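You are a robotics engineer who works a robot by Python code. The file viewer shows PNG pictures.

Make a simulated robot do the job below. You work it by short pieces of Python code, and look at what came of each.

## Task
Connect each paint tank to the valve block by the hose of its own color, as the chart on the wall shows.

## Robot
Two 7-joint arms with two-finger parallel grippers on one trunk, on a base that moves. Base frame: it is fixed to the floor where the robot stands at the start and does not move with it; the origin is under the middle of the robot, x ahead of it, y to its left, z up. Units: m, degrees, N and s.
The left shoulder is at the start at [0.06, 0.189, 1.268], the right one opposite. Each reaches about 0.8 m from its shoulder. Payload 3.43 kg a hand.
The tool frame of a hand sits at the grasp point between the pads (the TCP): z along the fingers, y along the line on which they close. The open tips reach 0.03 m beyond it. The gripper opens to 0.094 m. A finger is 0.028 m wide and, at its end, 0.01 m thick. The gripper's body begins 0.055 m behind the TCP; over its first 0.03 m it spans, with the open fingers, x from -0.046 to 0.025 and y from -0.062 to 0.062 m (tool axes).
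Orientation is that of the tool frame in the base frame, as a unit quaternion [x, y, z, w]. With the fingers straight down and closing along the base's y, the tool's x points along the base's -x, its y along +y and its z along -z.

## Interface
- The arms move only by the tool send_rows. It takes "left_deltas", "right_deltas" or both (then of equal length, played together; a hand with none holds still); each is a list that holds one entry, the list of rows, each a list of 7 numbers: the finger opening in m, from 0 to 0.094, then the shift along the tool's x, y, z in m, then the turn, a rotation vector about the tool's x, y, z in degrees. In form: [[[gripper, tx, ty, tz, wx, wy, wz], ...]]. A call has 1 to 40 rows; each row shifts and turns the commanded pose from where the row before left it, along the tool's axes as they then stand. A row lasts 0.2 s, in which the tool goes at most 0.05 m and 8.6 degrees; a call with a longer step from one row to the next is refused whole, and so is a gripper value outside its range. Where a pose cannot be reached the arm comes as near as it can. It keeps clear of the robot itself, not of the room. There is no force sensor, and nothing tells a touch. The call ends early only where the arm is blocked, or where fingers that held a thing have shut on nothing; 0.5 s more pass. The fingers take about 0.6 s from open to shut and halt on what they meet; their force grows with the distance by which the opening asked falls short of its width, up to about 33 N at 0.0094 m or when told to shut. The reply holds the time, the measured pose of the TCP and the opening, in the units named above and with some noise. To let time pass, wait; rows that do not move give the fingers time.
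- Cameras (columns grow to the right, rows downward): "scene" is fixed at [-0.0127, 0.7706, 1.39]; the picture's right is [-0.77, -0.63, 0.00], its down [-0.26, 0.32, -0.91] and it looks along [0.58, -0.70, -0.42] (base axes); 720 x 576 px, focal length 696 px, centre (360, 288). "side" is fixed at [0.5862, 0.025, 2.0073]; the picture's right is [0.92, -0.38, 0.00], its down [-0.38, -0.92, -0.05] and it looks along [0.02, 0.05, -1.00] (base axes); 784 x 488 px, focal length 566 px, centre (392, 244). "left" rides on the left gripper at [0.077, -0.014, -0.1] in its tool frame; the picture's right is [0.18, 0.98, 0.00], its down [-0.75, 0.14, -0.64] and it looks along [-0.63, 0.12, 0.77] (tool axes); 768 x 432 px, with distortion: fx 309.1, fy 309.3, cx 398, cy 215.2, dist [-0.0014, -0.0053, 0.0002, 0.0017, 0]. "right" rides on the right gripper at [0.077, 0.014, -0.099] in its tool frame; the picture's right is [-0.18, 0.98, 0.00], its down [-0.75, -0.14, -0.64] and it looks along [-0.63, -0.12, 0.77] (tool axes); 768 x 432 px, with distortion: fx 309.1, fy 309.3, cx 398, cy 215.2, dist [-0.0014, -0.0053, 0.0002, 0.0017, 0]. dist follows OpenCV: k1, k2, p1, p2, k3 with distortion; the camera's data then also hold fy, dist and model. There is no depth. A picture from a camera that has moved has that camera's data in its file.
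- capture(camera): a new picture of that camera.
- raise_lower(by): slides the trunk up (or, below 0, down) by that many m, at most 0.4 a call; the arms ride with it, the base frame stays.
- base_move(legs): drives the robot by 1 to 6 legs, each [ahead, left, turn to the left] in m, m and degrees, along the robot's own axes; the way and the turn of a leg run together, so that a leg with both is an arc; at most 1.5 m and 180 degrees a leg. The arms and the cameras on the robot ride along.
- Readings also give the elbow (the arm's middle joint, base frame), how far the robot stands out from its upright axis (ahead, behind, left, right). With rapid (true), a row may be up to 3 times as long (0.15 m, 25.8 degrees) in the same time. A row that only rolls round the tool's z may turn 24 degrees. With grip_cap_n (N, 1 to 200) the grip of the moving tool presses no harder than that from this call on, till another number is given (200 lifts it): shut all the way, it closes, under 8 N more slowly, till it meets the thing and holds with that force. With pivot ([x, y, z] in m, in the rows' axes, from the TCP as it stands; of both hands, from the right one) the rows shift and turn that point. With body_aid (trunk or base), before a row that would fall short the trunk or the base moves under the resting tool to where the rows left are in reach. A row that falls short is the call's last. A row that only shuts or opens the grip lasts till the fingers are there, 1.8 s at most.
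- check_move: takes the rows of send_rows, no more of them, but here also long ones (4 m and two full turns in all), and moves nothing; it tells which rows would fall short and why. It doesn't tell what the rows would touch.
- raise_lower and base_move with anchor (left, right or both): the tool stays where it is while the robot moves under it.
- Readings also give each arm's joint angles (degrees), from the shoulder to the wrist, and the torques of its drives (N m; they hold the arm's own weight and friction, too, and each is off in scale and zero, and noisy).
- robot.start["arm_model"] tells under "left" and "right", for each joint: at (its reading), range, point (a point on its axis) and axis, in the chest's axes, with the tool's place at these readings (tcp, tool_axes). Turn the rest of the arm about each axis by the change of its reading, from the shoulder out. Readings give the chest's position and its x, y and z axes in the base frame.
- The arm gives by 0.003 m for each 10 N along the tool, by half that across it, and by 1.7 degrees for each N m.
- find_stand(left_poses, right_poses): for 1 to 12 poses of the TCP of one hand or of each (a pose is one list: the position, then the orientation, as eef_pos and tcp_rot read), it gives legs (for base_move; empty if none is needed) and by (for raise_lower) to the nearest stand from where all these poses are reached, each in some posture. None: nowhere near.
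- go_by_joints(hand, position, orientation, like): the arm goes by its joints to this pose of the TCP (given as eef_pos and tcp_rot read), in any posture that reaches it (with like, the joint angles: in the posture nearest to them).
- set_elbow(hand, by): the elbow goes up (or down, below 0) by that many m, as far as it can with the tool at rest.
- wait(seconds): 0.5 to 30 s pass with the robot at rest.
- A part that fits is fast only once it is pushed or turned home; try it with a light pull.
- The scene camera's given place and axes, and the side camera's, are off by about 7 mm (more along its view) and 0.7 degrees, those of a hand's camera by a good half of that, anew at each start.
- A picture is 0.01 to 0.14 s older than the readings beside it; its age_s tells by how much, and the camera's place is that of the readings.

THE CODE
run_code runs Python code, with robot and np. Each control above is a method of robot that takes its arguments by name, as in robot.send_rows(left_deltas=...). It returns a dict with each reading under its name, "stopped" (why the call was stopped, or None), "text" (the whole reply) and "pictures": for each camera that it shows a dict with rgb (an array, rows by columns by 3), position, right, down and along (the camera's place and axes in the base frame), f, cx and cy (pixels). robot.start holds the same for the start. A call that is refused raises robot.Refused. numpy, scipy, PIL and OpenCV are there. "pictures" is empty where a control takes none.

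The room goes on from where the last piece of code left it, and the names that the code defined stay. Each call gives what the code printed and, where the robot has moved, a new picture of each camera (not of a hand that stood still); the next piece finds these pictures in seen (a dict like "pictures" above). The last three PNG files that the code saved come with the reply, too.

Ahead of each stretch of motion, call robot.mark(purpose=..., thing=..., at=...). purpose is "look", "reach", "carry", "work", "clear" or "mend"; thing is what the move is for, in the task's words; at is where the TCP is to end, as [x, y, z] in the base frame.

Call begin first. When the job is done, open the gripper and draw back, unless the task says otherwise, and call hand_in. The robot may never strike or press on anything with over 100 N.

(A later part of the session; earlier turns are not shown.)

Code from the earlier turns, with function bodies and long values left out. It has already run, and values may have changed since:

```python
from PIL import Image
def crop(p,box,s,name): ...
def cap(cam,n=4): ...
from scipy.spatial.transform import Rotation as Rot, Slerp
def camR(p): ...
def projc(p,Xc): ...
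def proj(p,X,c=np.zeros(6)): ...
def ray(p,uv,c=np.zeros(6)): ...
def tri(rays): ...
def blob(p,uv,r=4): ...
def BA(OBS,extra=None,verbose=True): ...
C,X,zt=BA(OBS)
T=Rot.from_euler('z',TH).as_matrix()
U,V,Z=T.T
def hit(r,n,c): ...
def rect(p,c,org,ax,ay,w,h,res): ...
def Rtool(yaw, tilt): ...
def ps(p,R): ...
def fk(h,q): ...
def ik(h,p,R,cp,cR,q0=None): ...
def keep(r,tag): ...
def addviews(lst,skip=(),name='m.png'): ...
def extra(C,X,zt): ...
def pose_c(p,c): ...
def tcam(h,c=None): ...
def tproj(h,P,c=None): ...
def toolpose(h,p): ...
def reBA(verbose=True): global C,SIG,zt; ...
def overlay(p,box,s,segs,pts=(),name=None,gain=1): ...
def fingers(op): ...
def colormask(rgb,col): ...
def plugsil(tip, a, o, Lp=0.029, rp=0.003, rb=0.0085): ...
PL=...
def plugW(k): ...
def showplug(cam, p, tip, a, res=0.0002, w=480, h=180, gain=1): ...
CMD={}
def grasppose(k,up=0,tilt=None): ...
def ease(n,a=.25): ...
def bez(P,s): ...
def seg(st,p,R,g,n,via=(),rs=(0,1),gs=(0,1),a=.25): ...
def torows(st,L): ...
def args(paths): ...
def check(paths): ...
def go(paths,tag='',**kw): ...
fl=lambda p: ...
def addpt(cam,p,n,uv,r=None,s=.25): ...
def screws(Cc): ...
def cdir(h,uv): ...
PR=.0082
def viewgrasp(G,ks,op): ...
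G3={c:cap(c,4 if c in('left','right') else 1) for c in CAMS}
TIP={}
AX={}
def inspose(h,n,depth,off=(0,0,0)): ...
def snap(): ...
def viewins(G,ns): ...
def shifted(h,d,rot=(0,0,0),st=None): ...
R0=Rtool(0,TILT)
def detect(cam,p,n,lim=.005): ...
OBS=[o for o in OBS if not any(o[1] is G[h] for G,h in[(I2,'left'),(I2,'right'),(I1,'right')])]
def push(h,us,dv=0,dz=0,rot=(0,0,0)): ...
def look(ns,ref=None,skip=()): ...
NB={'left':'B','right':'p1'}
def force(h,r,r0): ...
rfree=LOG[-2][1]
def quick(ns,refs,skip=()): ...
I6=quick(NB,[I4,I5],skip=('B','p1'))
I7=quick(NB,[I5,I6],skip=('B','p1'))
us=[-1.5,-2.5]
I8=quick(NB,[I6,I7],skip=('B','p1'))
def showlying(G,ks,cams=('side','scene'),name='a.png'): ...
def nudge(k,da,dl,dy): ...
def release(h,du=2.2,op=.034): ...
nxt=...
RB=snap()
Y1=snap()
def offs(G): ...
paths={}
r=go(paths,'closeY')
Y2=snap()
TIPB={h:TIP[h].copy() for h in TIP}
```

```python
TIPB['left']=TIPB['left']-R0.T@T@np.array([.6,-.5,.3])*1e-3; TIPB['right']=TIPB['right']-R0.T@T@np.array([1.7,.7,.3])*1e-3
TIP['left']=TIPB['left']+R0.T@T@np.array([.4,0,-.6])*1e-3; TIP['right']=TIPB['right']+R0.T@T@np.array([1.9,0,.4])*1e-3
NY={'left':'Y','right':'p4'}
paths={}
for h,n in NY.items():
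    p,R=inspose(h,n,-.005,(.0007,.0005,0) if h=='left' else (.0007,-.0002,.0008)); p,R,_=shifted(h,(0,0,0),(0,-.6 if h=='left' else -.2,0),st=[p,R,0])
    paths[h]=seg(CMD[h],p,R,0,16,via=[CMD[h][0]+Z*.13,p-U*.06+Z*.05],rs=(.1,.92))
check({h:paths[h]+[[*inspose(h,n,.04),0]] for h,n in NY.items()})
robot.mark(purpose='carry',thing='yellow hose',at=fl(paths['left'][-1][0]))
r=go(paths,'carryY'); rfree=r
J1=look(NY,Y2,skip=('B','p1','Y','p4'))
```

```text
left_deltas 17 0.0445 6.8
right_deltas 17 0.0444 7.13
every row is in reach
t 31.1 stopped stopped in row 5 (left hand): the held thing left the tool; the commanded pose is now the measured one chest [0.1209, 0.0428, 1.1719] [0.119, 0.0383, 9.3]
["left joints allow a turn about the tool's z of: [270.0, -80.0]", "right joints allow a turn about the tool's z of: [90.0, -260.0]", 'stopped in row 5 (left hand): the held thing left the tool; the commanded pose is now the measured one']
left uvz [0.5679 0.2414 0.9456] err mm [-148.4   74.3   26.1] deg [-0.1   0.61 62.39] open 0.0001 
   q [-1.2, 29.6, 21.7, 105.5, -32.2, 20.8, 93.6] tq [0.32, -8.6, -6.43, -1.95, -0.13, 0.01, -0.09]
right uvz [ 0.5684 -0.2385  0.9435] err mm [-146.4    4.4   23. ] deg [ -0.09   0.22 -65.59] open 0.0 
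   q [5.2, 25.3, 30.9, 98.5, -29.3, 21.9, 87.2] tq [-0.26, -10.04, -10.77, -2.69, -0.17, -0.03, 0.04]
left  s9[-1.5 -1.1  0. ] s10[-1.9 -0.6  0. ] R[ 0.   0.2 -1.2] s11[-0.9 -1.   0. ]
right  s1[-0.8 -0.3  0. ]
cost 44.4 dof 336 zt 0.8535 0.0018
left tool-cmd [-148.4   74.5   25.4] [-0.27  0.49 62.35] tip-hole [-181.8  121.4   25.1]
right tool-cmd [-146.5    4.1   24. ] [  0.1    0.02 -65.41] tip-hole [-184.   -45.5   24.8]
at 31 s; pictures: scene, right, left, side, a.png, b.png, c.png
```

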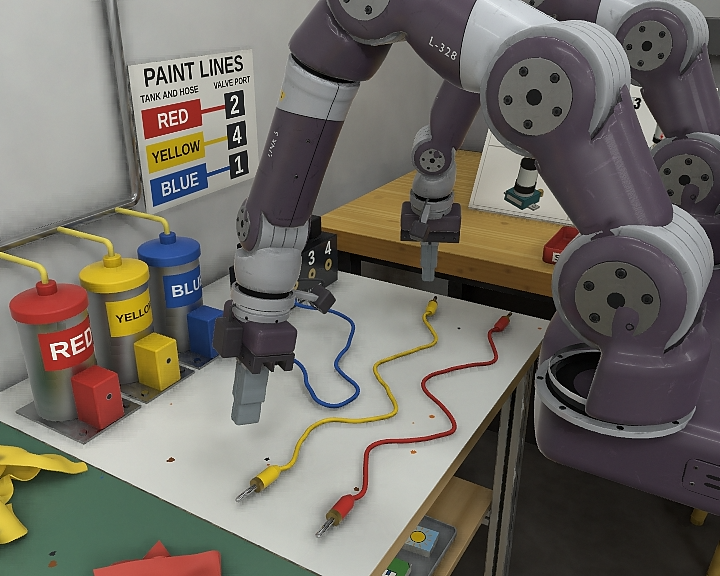

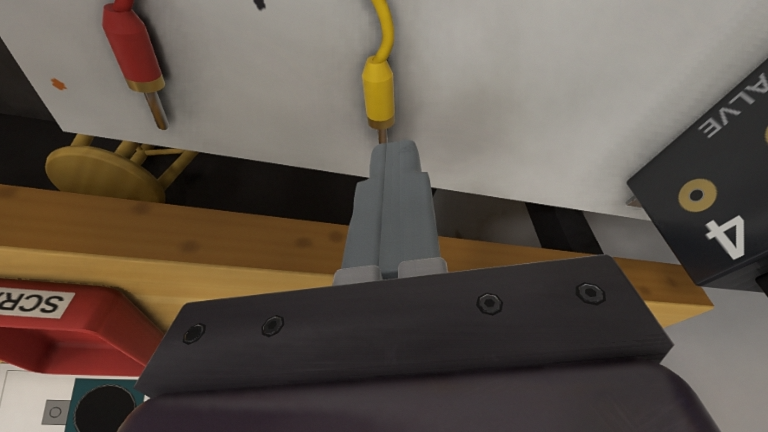

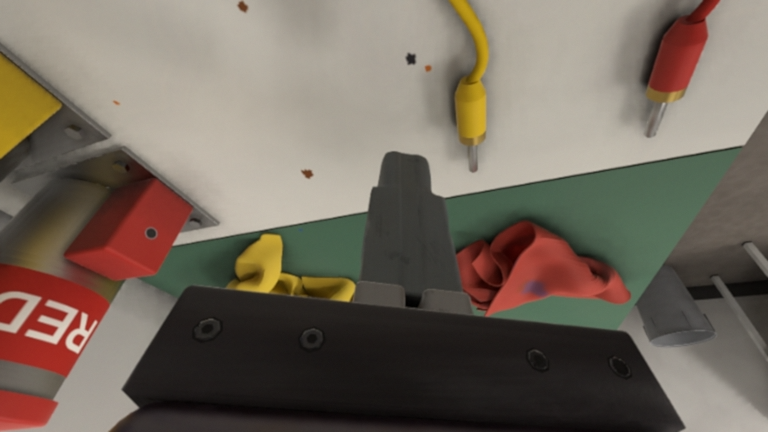

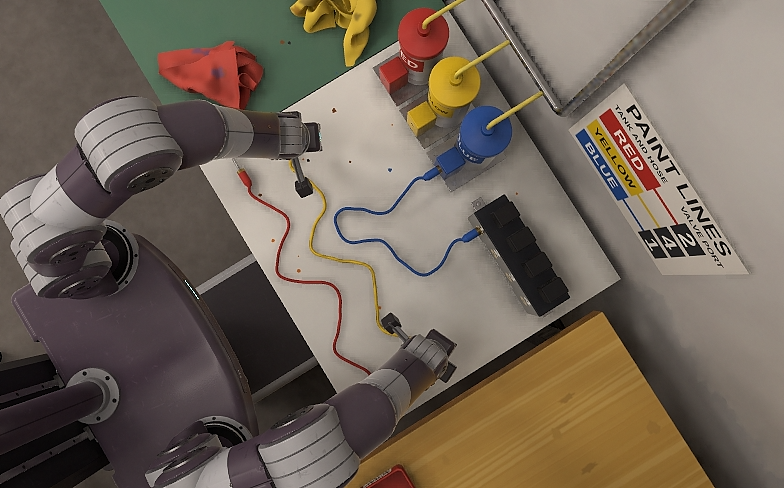

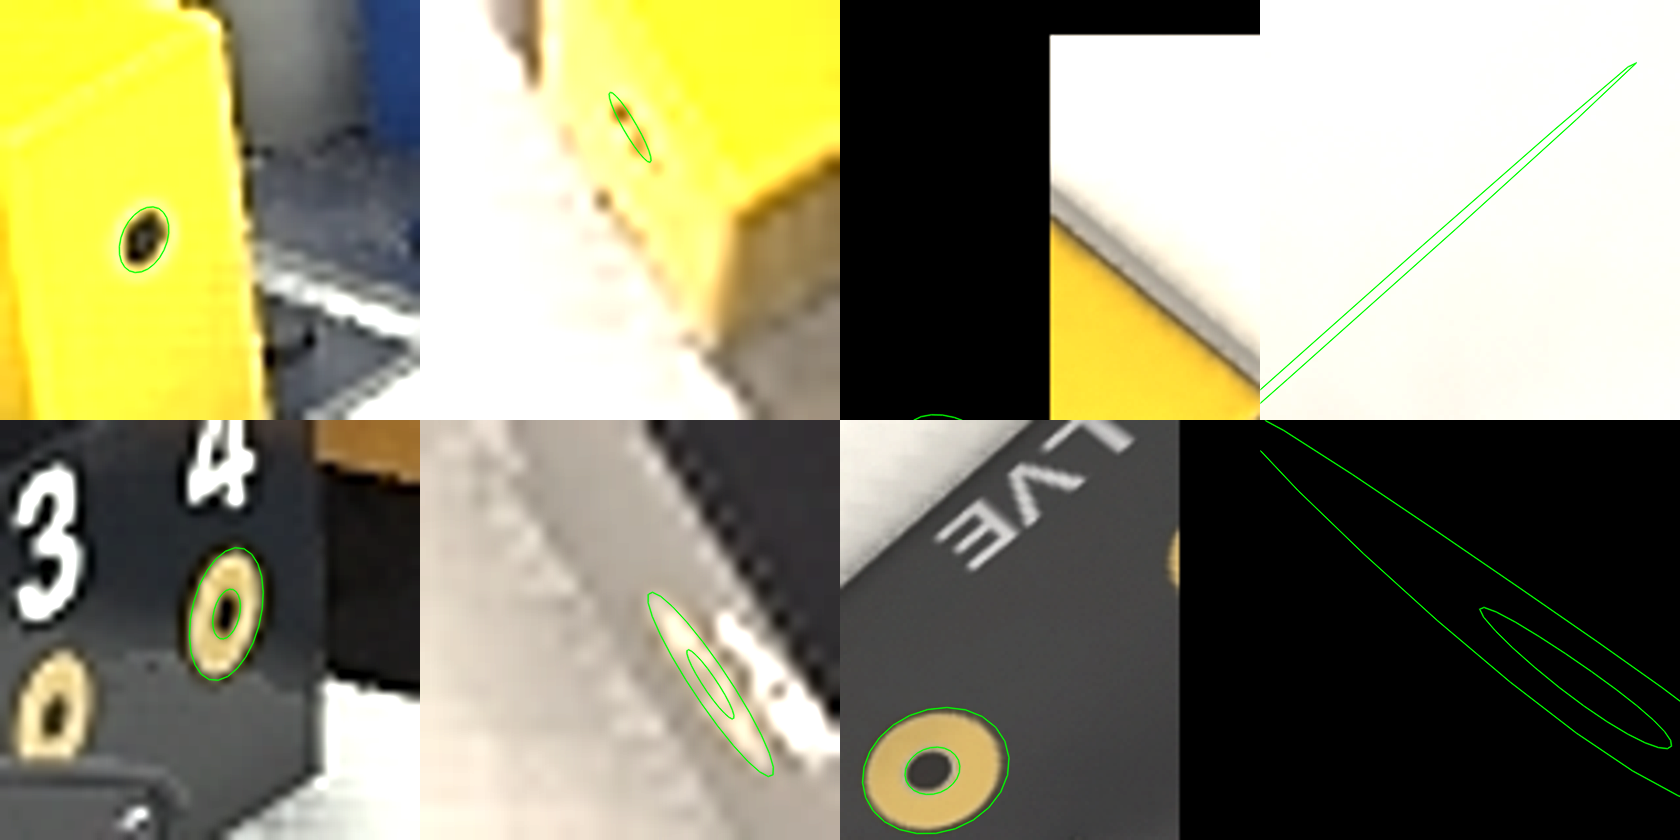

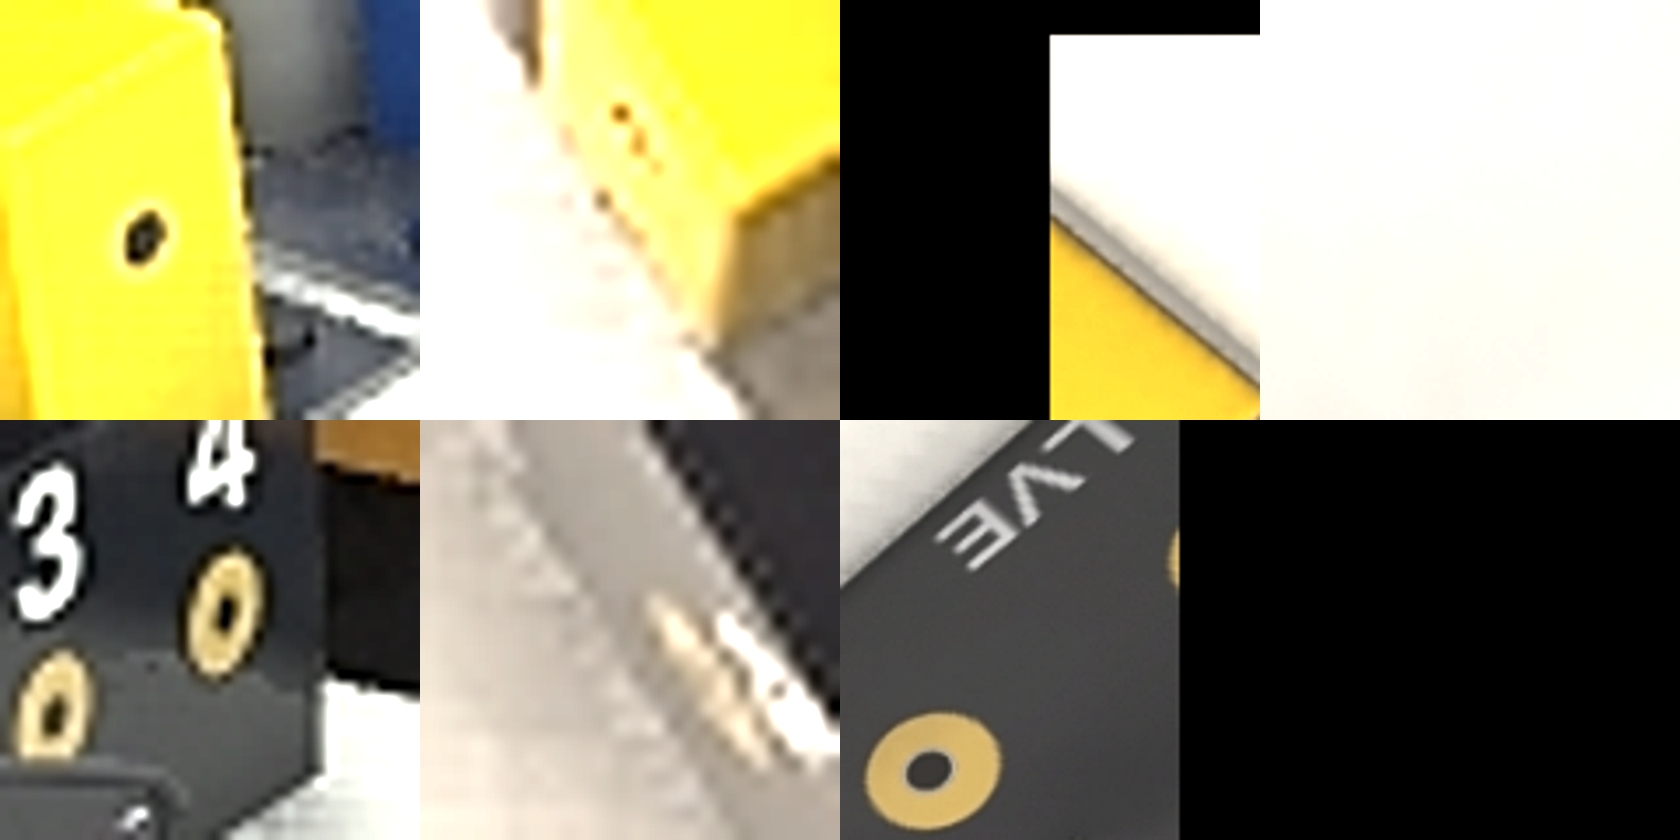

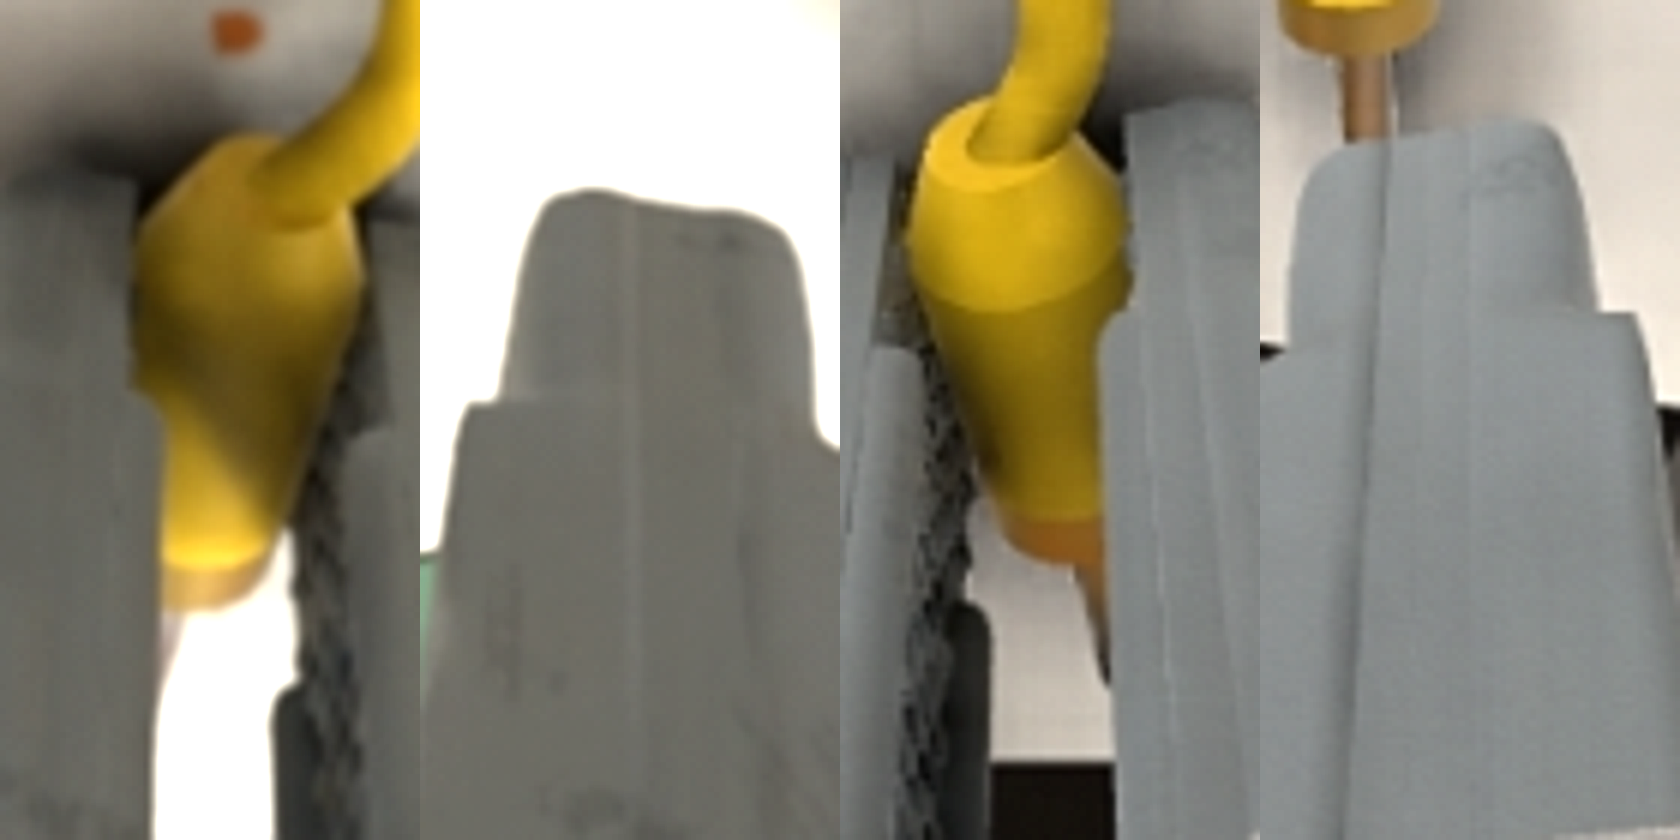

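```python
print([[x[2] for x in paths[h]] for h in paths]); print(np.array([x[0]@T for x in paths['left'][:6]]))
d=detect('right',J1['right'],'p4'); print(d[1],d[3]); OBS.append(('right',J1['right'],'p4',d[0],.2)); reBA(False)
for h in NY:
    o,R=toolpose(h,J1[h]); CMD[h]=[(2*o+np.array(r[h+'_eef_pos']))/3,Rot.from_matrix([R,R,Rot.from_quat(r[h+'_tcp_rot']).as_matrix()]).mean().as_matrix(),0]
for h,k,v in [('left','YL',[(474,171),(470.5,82)]),('right','YR',[(383,141),(376.5,60)])]:
    q=[hit(ray(J1[h],a,C[h]),Z,zt+PR)@T for a in v]; d=q[0]-q[1]; d/=np.linalg.norm(d); t=q[1]+d*.068; PL[k]=[t[0],t[1],np.degrees(np.arctan2(d[1],d[0]))]; print(k,PL[k])
showlying(J1,['YL','YR'],('side','scene','hand'))
```

```text
[[0.0, 0.0, 0.0, 0.0, 0.0, 0.0, 0.0, 0.0, 0.0, 0.0, 0.0, 0.0, 0.0, 0.0, 0.0, 0.0], [0.0, 0.0, 0.0, 0.0, 0.0, 0.0, 0.0, 0.0, 0.0, 0.0, 0.0, 0.0, 0.0, 0.0, 0.0, 0.0]]
[[0.5547 0.253  0.8909]
 [0.5557 0.2522 0.9049]
 [0.5587 0.2497 0.9225]
 [0.5652 0.2445 0.9407]
 [0.5743 0.2375 0.9539]
 [0.5855 0.2291 0.9627]]
True [ 0.     -0.0003 -0.0001]
cost 44.5 dof 338 zt 0.8535 0.0018
YL [np.float64(0.5372220307482323), np.float64(0.30986602173902666), np.float64(85.00550252802928)]
YR [np.float64(0.5735679187584863), np.float64(-0.2883681055655203), np.float64(-74.0985967657674)]
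at 31 s; pictures: a.png
```

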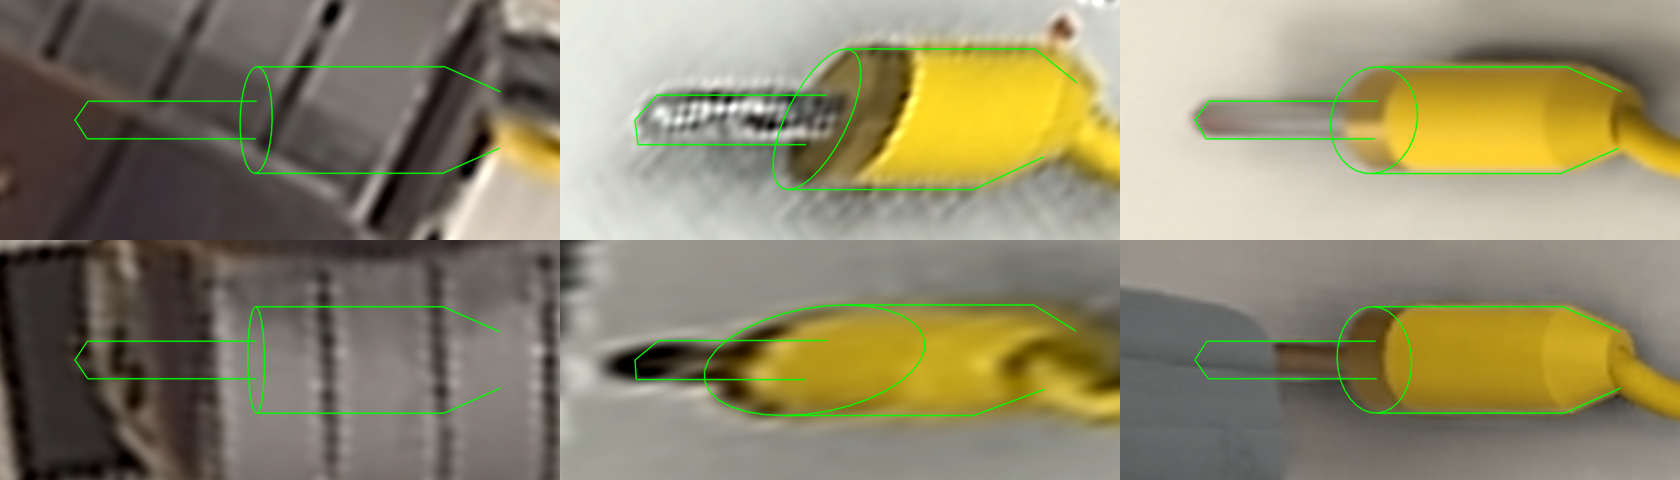

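```python
nudge('YL',-2,-.1,0); nudge('YR',-1.0,0,0)
paths={h:seg(CMD[h],*grasppose(k,dz),.038,10,via=[grasppose(k,.055)[0],grasppose(k,.03)[0]],rs=(0,.7),gs=(0,.15),a=.35) for h,k,dz in [('left','YL',-.0015),('right','YR',-.0012)]}
check(paths)
robot.mark(purpose='mend',thing='yellow hose',at=fl(paths['left'][-1][0]))
r=go(paths,'downY')
SK=('B','p1')
Y3=snap(); addviews([(h,Y3[h]) for h in('left','right')],skip=SK,name=None); reBA(False)
viewgrasp(Y3,['YL','YR'],.038); showlying(Y3,['YL','YR'],('scene','hand'),'c.png')
```

```text
left_deltas 10 0.0107 4.33
right_deltas 10 0.0105 1.65
every row is in reach
t 33.6 stopped None chest [0.1207, 0.0428, 1.1719] [0.119, 0.0383, 9.3]
["left joints allow a turn about the tool's z of: [310.0, -60.0]", "right joints allow a turn about the tool's z of: [80.0, -290.0]"]
left uvz [0.5308 0.254  0.8854] err mm [-1.7 -0.3  2.7] deg [ 0.1  -0.04 -0.15] open 0.038 
   q [-0.2, 30.5, 36.2, 98.9, -43.3, 17.9, 126.8] tq [-0.2, -8.56, -6.24, -1.11, -0.04, 0.11, -0.13]
right uvz [ 0.5585 -0.2383  0.8828] err mm [-0.  -2.6 -0.2] deg [0.   0.21 0.24] open 0.0376 
   q [4.8, 30.9, 39.4, 90.7, -37.7, 18.4, 104.8] tq [0.05, -10.37, -11.18, -2.31, 0.01, 0.04, -0.01]
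left  s9[1.2 1.1 0. ]
right  s1[0.7 0.2 0. ] s2[ 0.5 -0.1  0. ]
cost 45.3 dof 344 zt 0.8536 0.0018
left [-1.1 -0.8  2.3] [ 0.07 -0.13 -0.2 ]
right [ 1.1 -1.2  0.4] [-0.04  0.05  0.33]
at 34 s; pictures: scene, right, left, side, a.png, b.png, c.png
```

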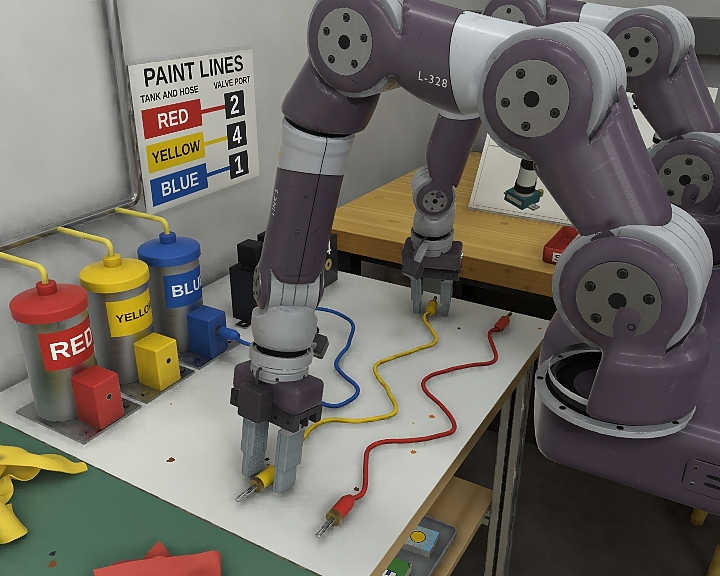

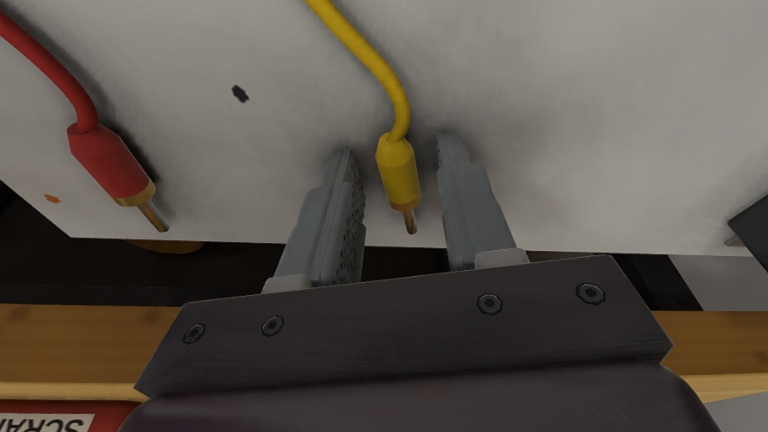

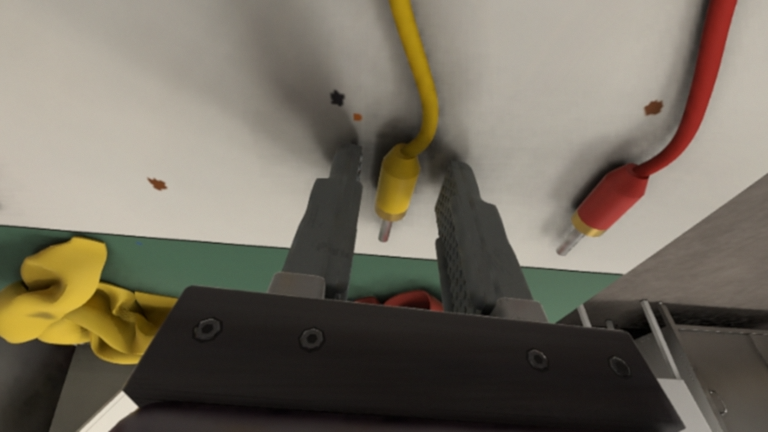

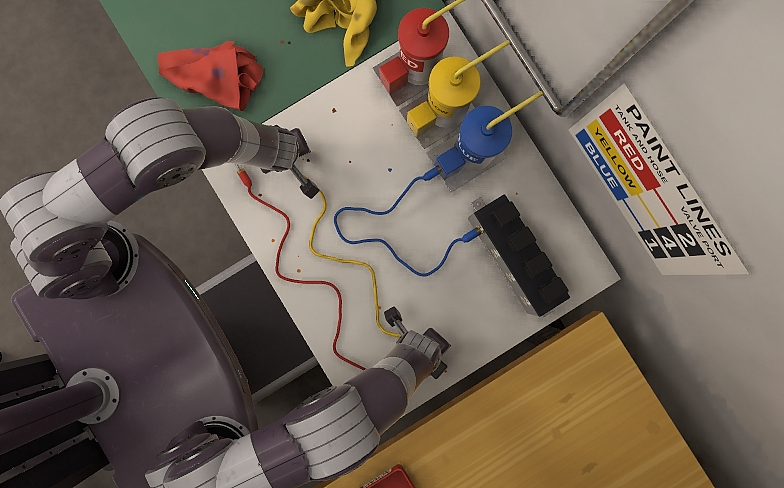

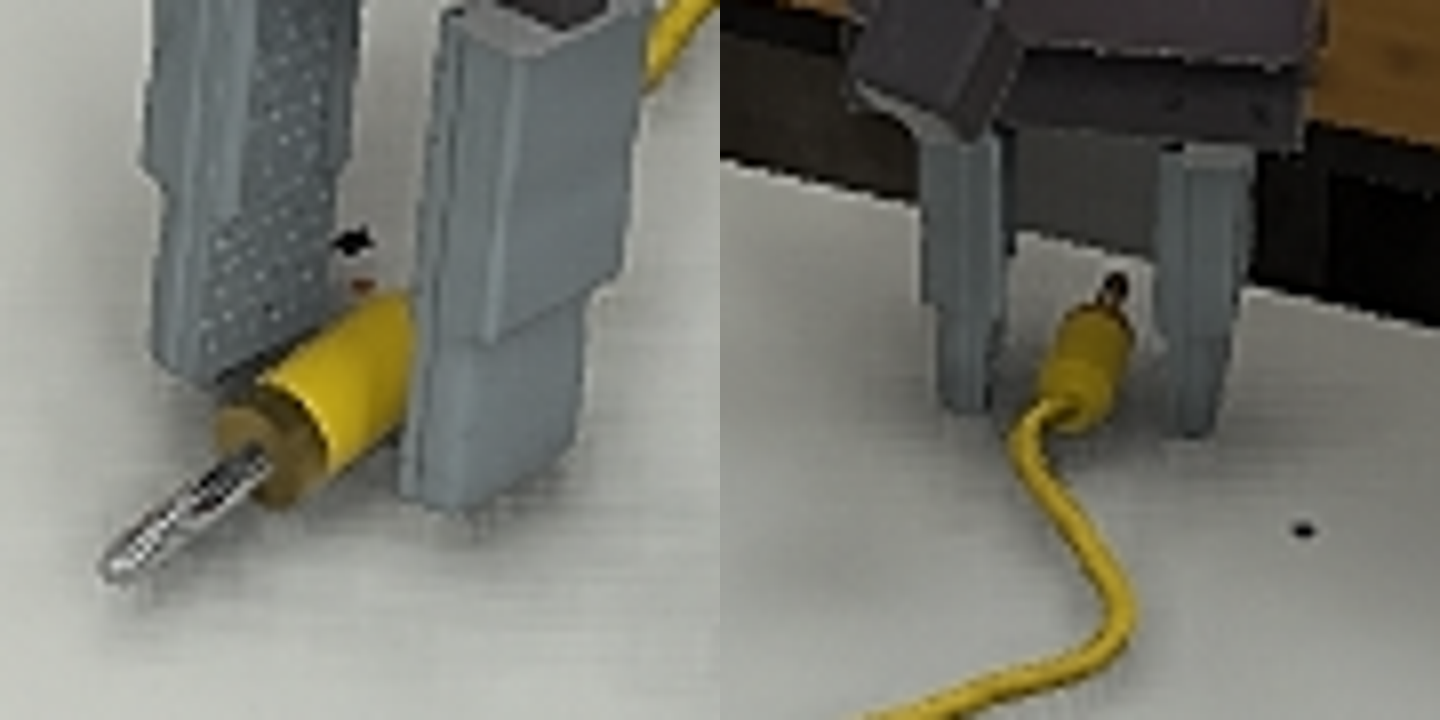

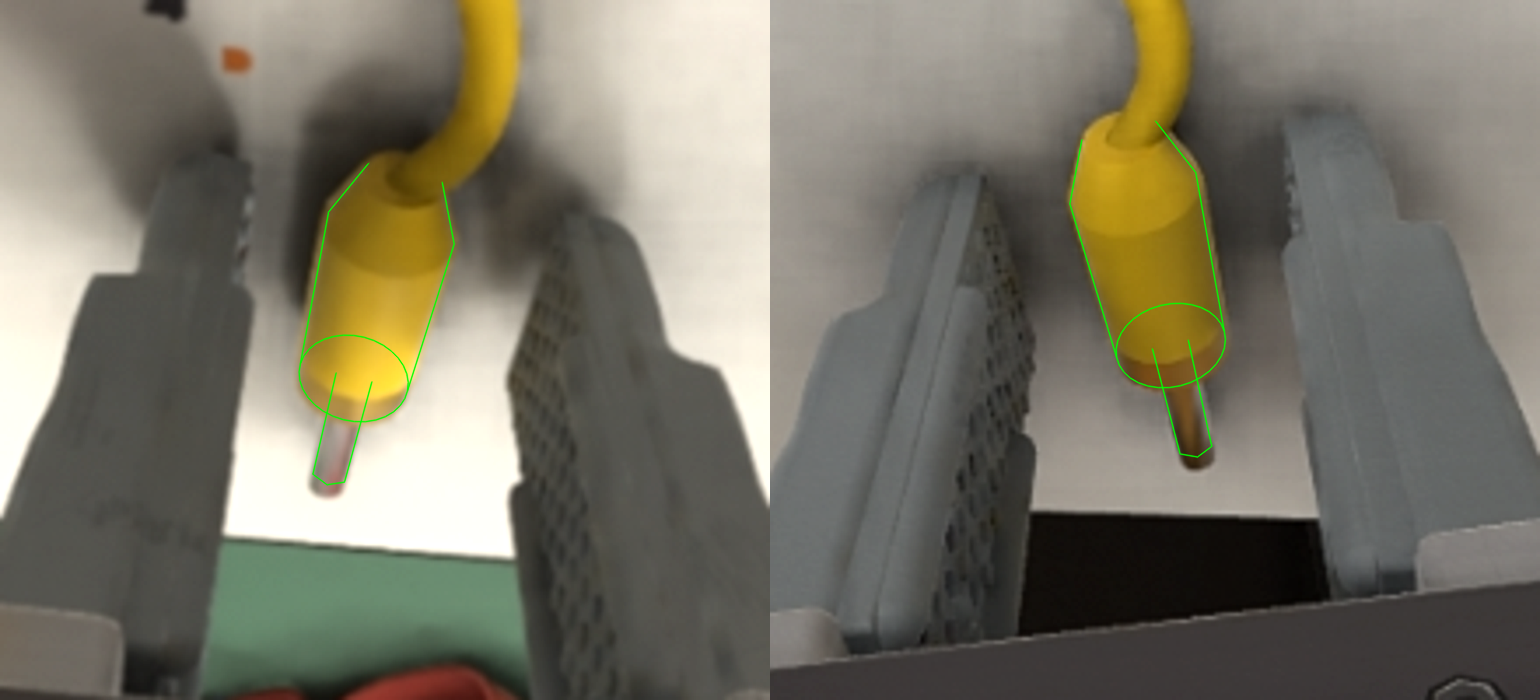

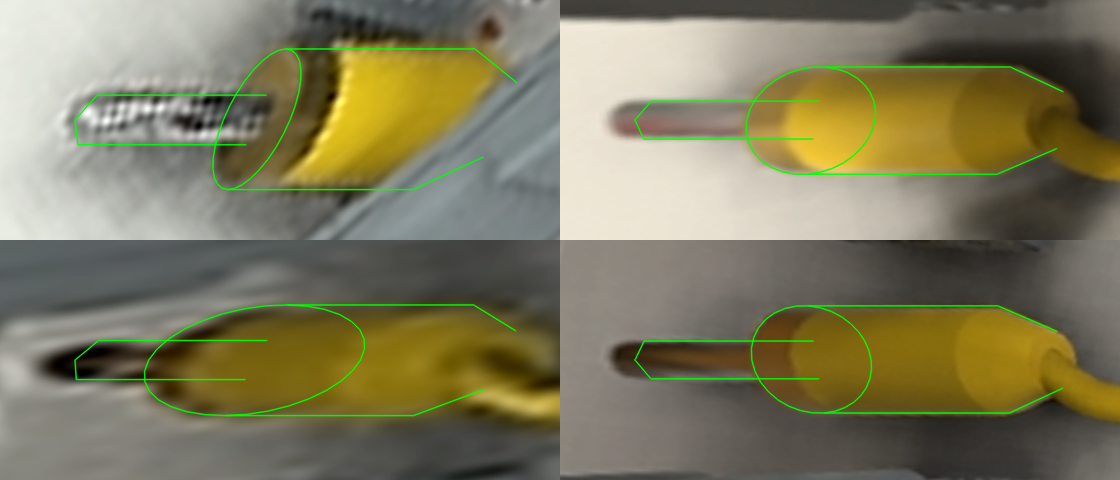

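```python
CMD['left'][0]=CMD['left'][0]+T@[-.0012,-.0007,.0023]; CMD['right'][0]=CMD['right'][0]+T@[.0009,-.0013,.0003]
paths={}
for h,k in [('left','YL'),('right','YR')]:
    p,R=grasppose(k,-.002); p=p+plugW(k)[1]*.0008; paths[h]=[[p,R,g] for g in(.03,.022,.014,0)]
r=go(paths,'closeY2')
Y4=snap(); addviews([(h,Y4[h]) for h in('left','right')],skip=SK,name=None)
for G in (Y3,Y4):
    for n in ('s7','s11'):
        d=detect('left',G['left'],n)
        if d and not d[1]: addpt('left',G['left'],n,d[0],None,.3)
reBA(False)
viewgrasp(Y4,['YL','YR'],.016)
Image.fromarray(np.hstack([overlay(G[h],(365,120,435,260),6,[],gain=1.5) for h in('left','right') for G in(G3,Y4)])).save('c.png')
for h,k in [('left','YL'),('right','YR')]:
    o,R=toolpose(h,Y4[h]); tip,a=plugW(k); o3,R3=toolpose(h,G3[h]); print(h,R.T@(tip-o),R.T@a,'blue',TIPB[h],AX[h],'z',o[2],o3[2])
```

```text
t 34.9 stopped None chest [0.1207, 0.0426, 1.172] [0.1191, 0.0383, 9.3]
["left joints allow a turn about the tool's z of: [310.0, -60.0]", "right joints allow a turn about the tool's z of: [80.0, -290.0]"]
left uvz [0.5325 0.2539 0.8827] err mm [-0.  -1.2  0.4] deg [ 0.03  0.05 -0.14] open 0.0158 
   q [0.2, 31.2, 36.0, 98.4, -43.1, 17.7, 126.2] tq [0.39, -7.29, -5.72, -0.85, 0.07, 0.25, -0.18]
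right uvz [ 0.5582 -0.2372  0.8827] err mm [-0.6 -0.8  0.4] deg [ 0.02  0.15 -0.32] open 0.0158 
   q [4.6, 30.9, 39.7, 90.5, -37.7, 18.5, 105.6] tq [-0.65, -9.92, -8.83, -1.71, -0.06, -0.09, 0.03]
left  s9[-1.6 -1.4  0. ] s11[-0.8 -0.8  0. ]
right  s1[-2.  -1.6  0. ] s2[-0.8 -1.1  0. ]
left s7 [653.9752 108.2729] [-0.   0.8]
left s11 [337.0759  98.9524] [-0.3  0.5]
left s7 [663.4894 109.0244] [ 2.  -1.1]
cost 48.1 dof 358 zt 0.8536 0.0018
left [ 0.2 -0.3 -0.1] [-0.02 -0.07 -0.2 ]
right [0.9 0.6 1.2] [ 0.18 -0.06 -0.19]
left [-0.0478  0.0004  0.031 ] [-0.9782  0.0035  0.2077] blue [-0.0469  0.0007  0.0313] [-0.9781  0.      0.2079] z 0.8821654493834378 0.8830170162358485
right [-0.0478 -0.0009  0.0322] [-0.9787  0.0034  0.2052] blue [-0.0475 -0.0011  0.0323] [-0.9781  0.      0.2079] z 0.8835016517131905 0.8835689578088031
at 35 s; pictures: scene, right, left, side, a.png, b.png, c.png
```

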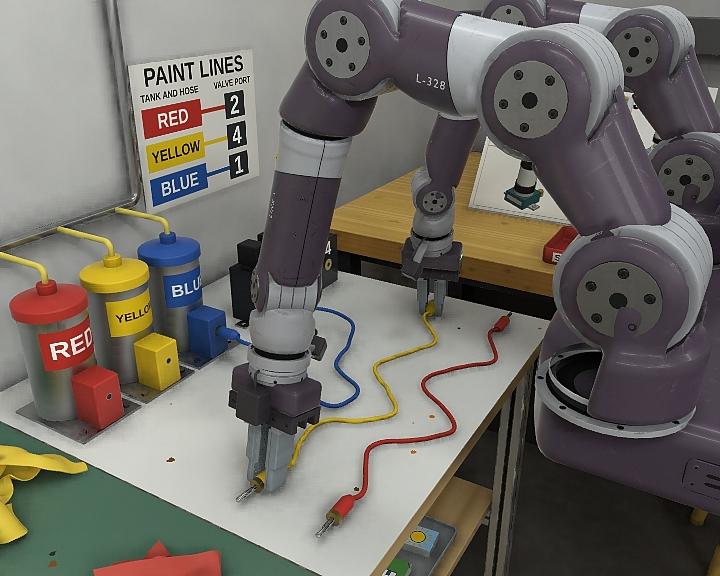

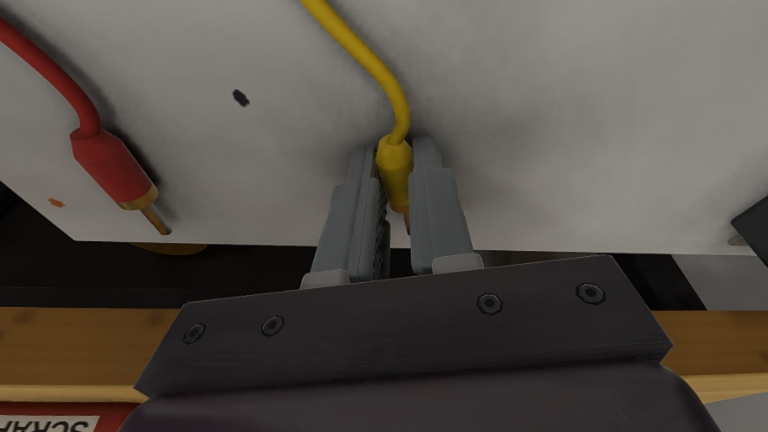

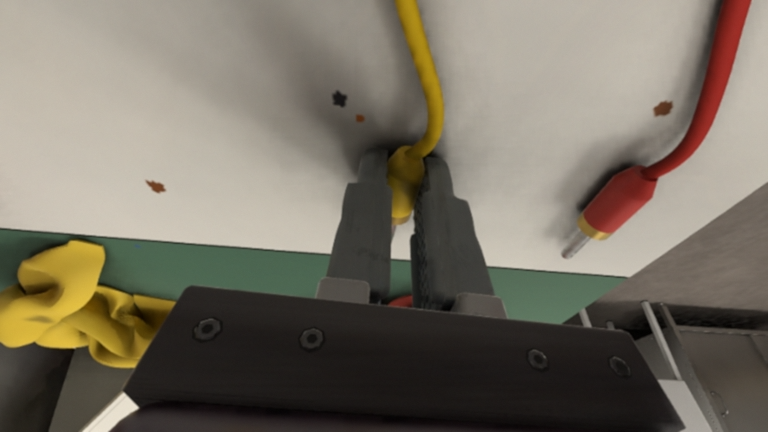

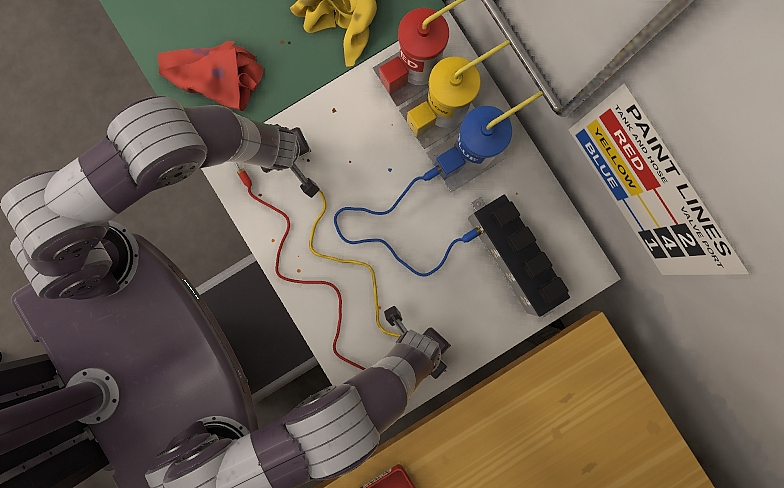

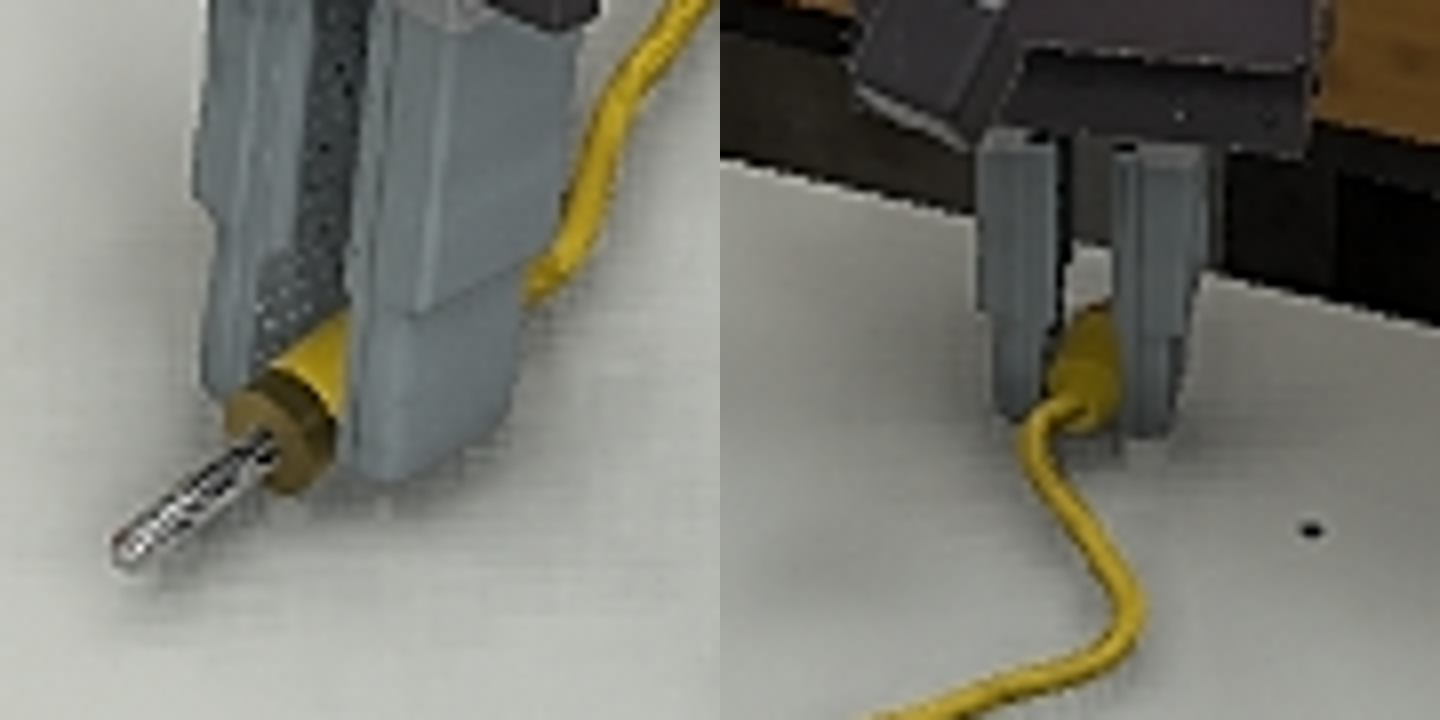

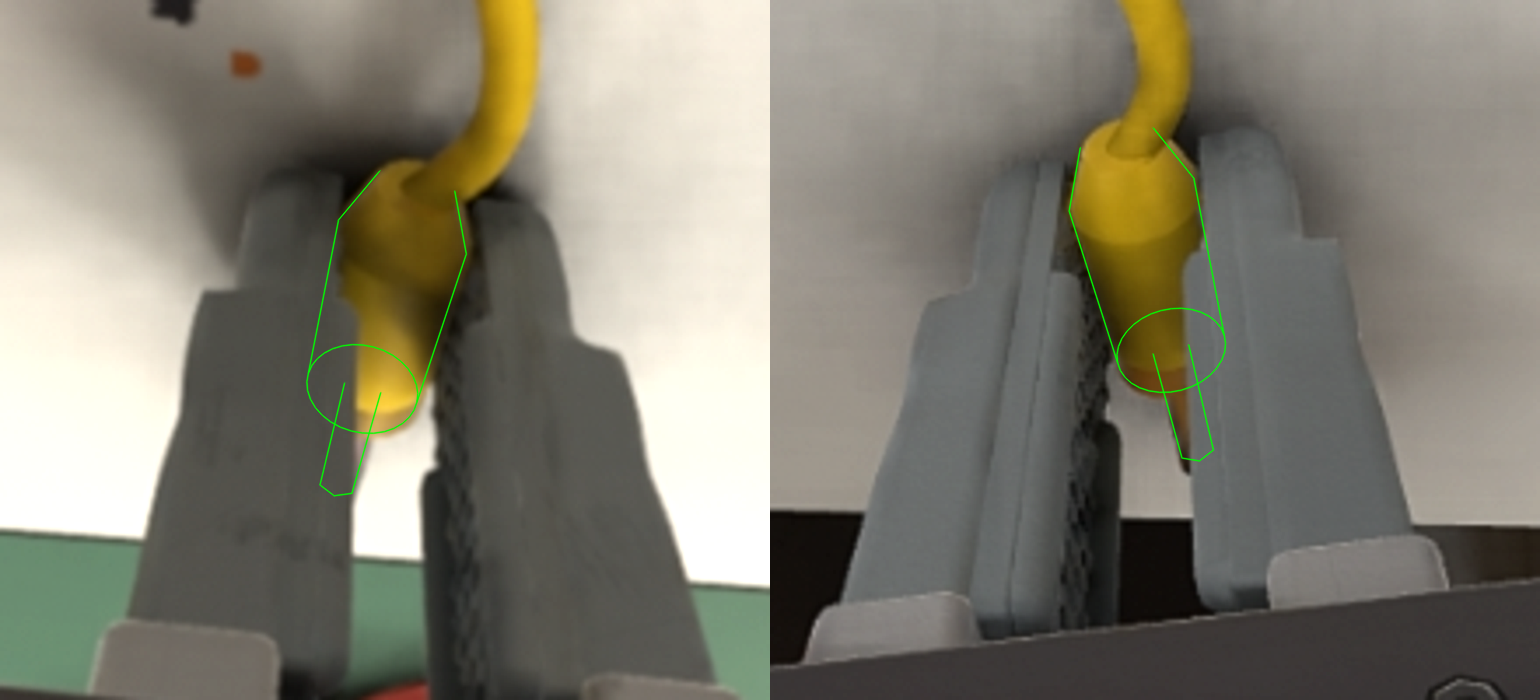

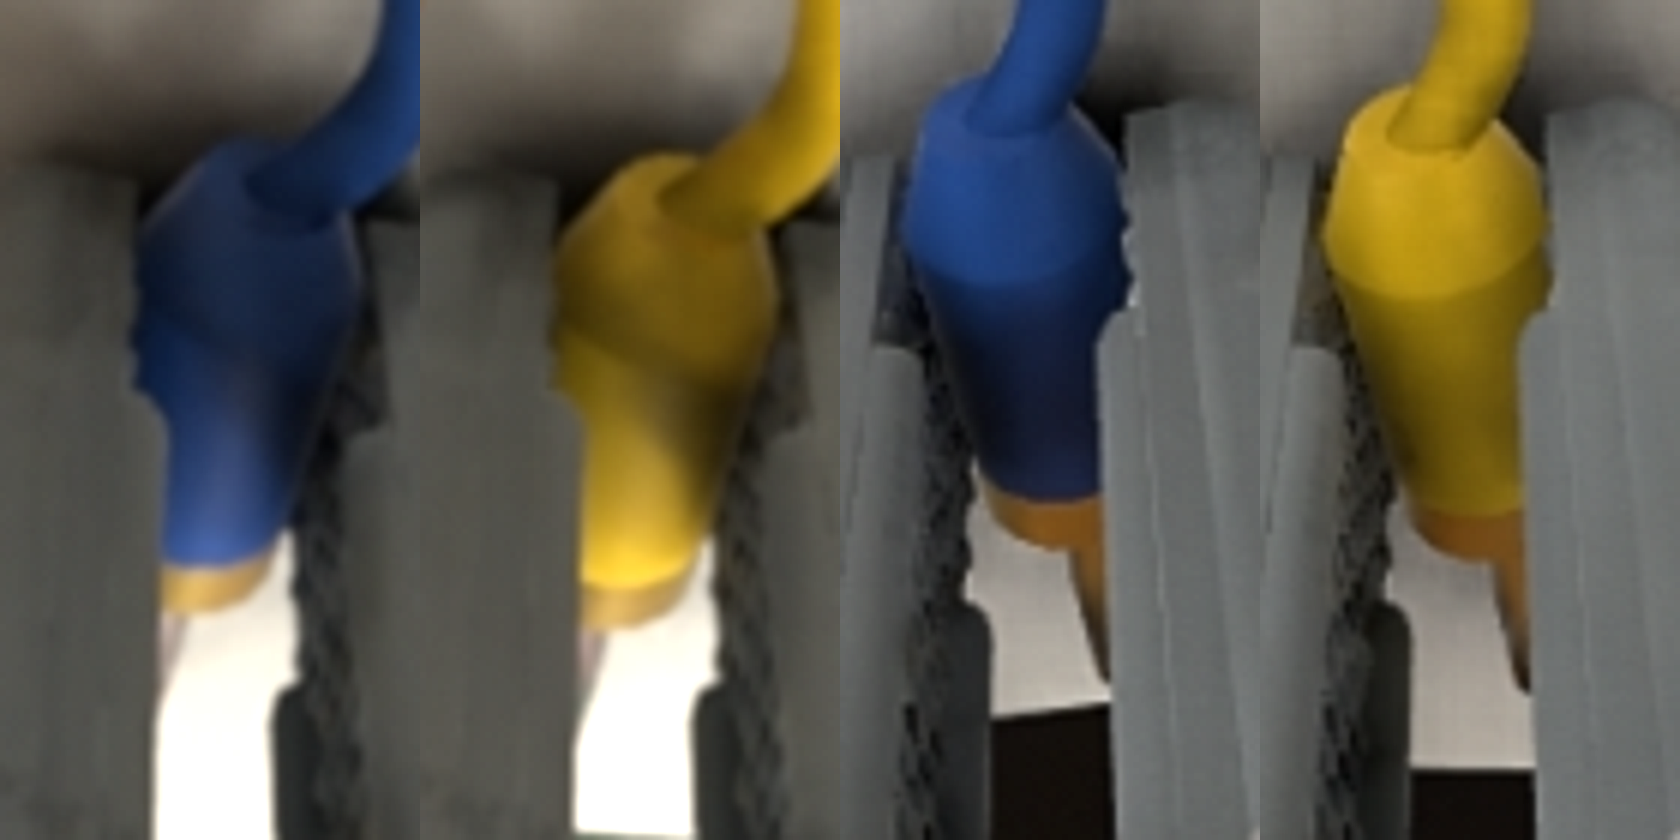

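```python
TIP['left']=TIPB['left']+R0.T@T@np.array([1.1,0,.8])*1e-3; TIP['right']=TIPB['right']+R0.T@T@np.array([1.1,0,.4])*1e-3
robot.mark(purpose='carry',thing='yellow hose',at=fl(inspose('left','Y',-.005)[0]))
paths={h:[shifted(h,(z*.1,-s*z*.15,z)) for z in(2,6,12,19,25)] for h,s in [('left',1),('right',-1)]}
r=go(paths,'liftY')
Y5=snap()
Image.fromarray(np.hstack([overlay(G[h],(365,120,435,260),6,[],gain=1.5) for h in('left','right') for G in(Y4,Y5)])).save('c.png')
```

```text
t 36.4 stopped None chest [0.1207, 0.0428, 1.1719] [0.119, 0.0383, 9.3]
["left joints allow a turn about the tool's z of: [300.0, -60.0]", "right joints allow a turn about the tool's z of: [80.0, -280.0]"]
left uvz [0.536  0.2518 0.9063] err mm [ 1.   0.5 -1. ] deg [ 0.12  0.12 -0.13] open 0.0158 
   q [-0.4, 29.3, 32.1, 101.4, -37.5, 20.1, 120.9] tq [0.23, -8.19, -6.47, -1.85, -0.1, 0.07, -0.08]
right uvz [ 0.5615 -0.2322  0.9075] err mm [0.2 0.5 0.2] deg [ 0.02  0.17 -0.17] open 0.0158 
   q [4.0, 28.3, 36.7, 93.5, -33.3, 20.7, 101.5] tq [0.26, -10.5, -11.6, -2.26, -0.04, 0.08, 0.0]
at 36 s; pictures: scene, right, left, side, c.png
```

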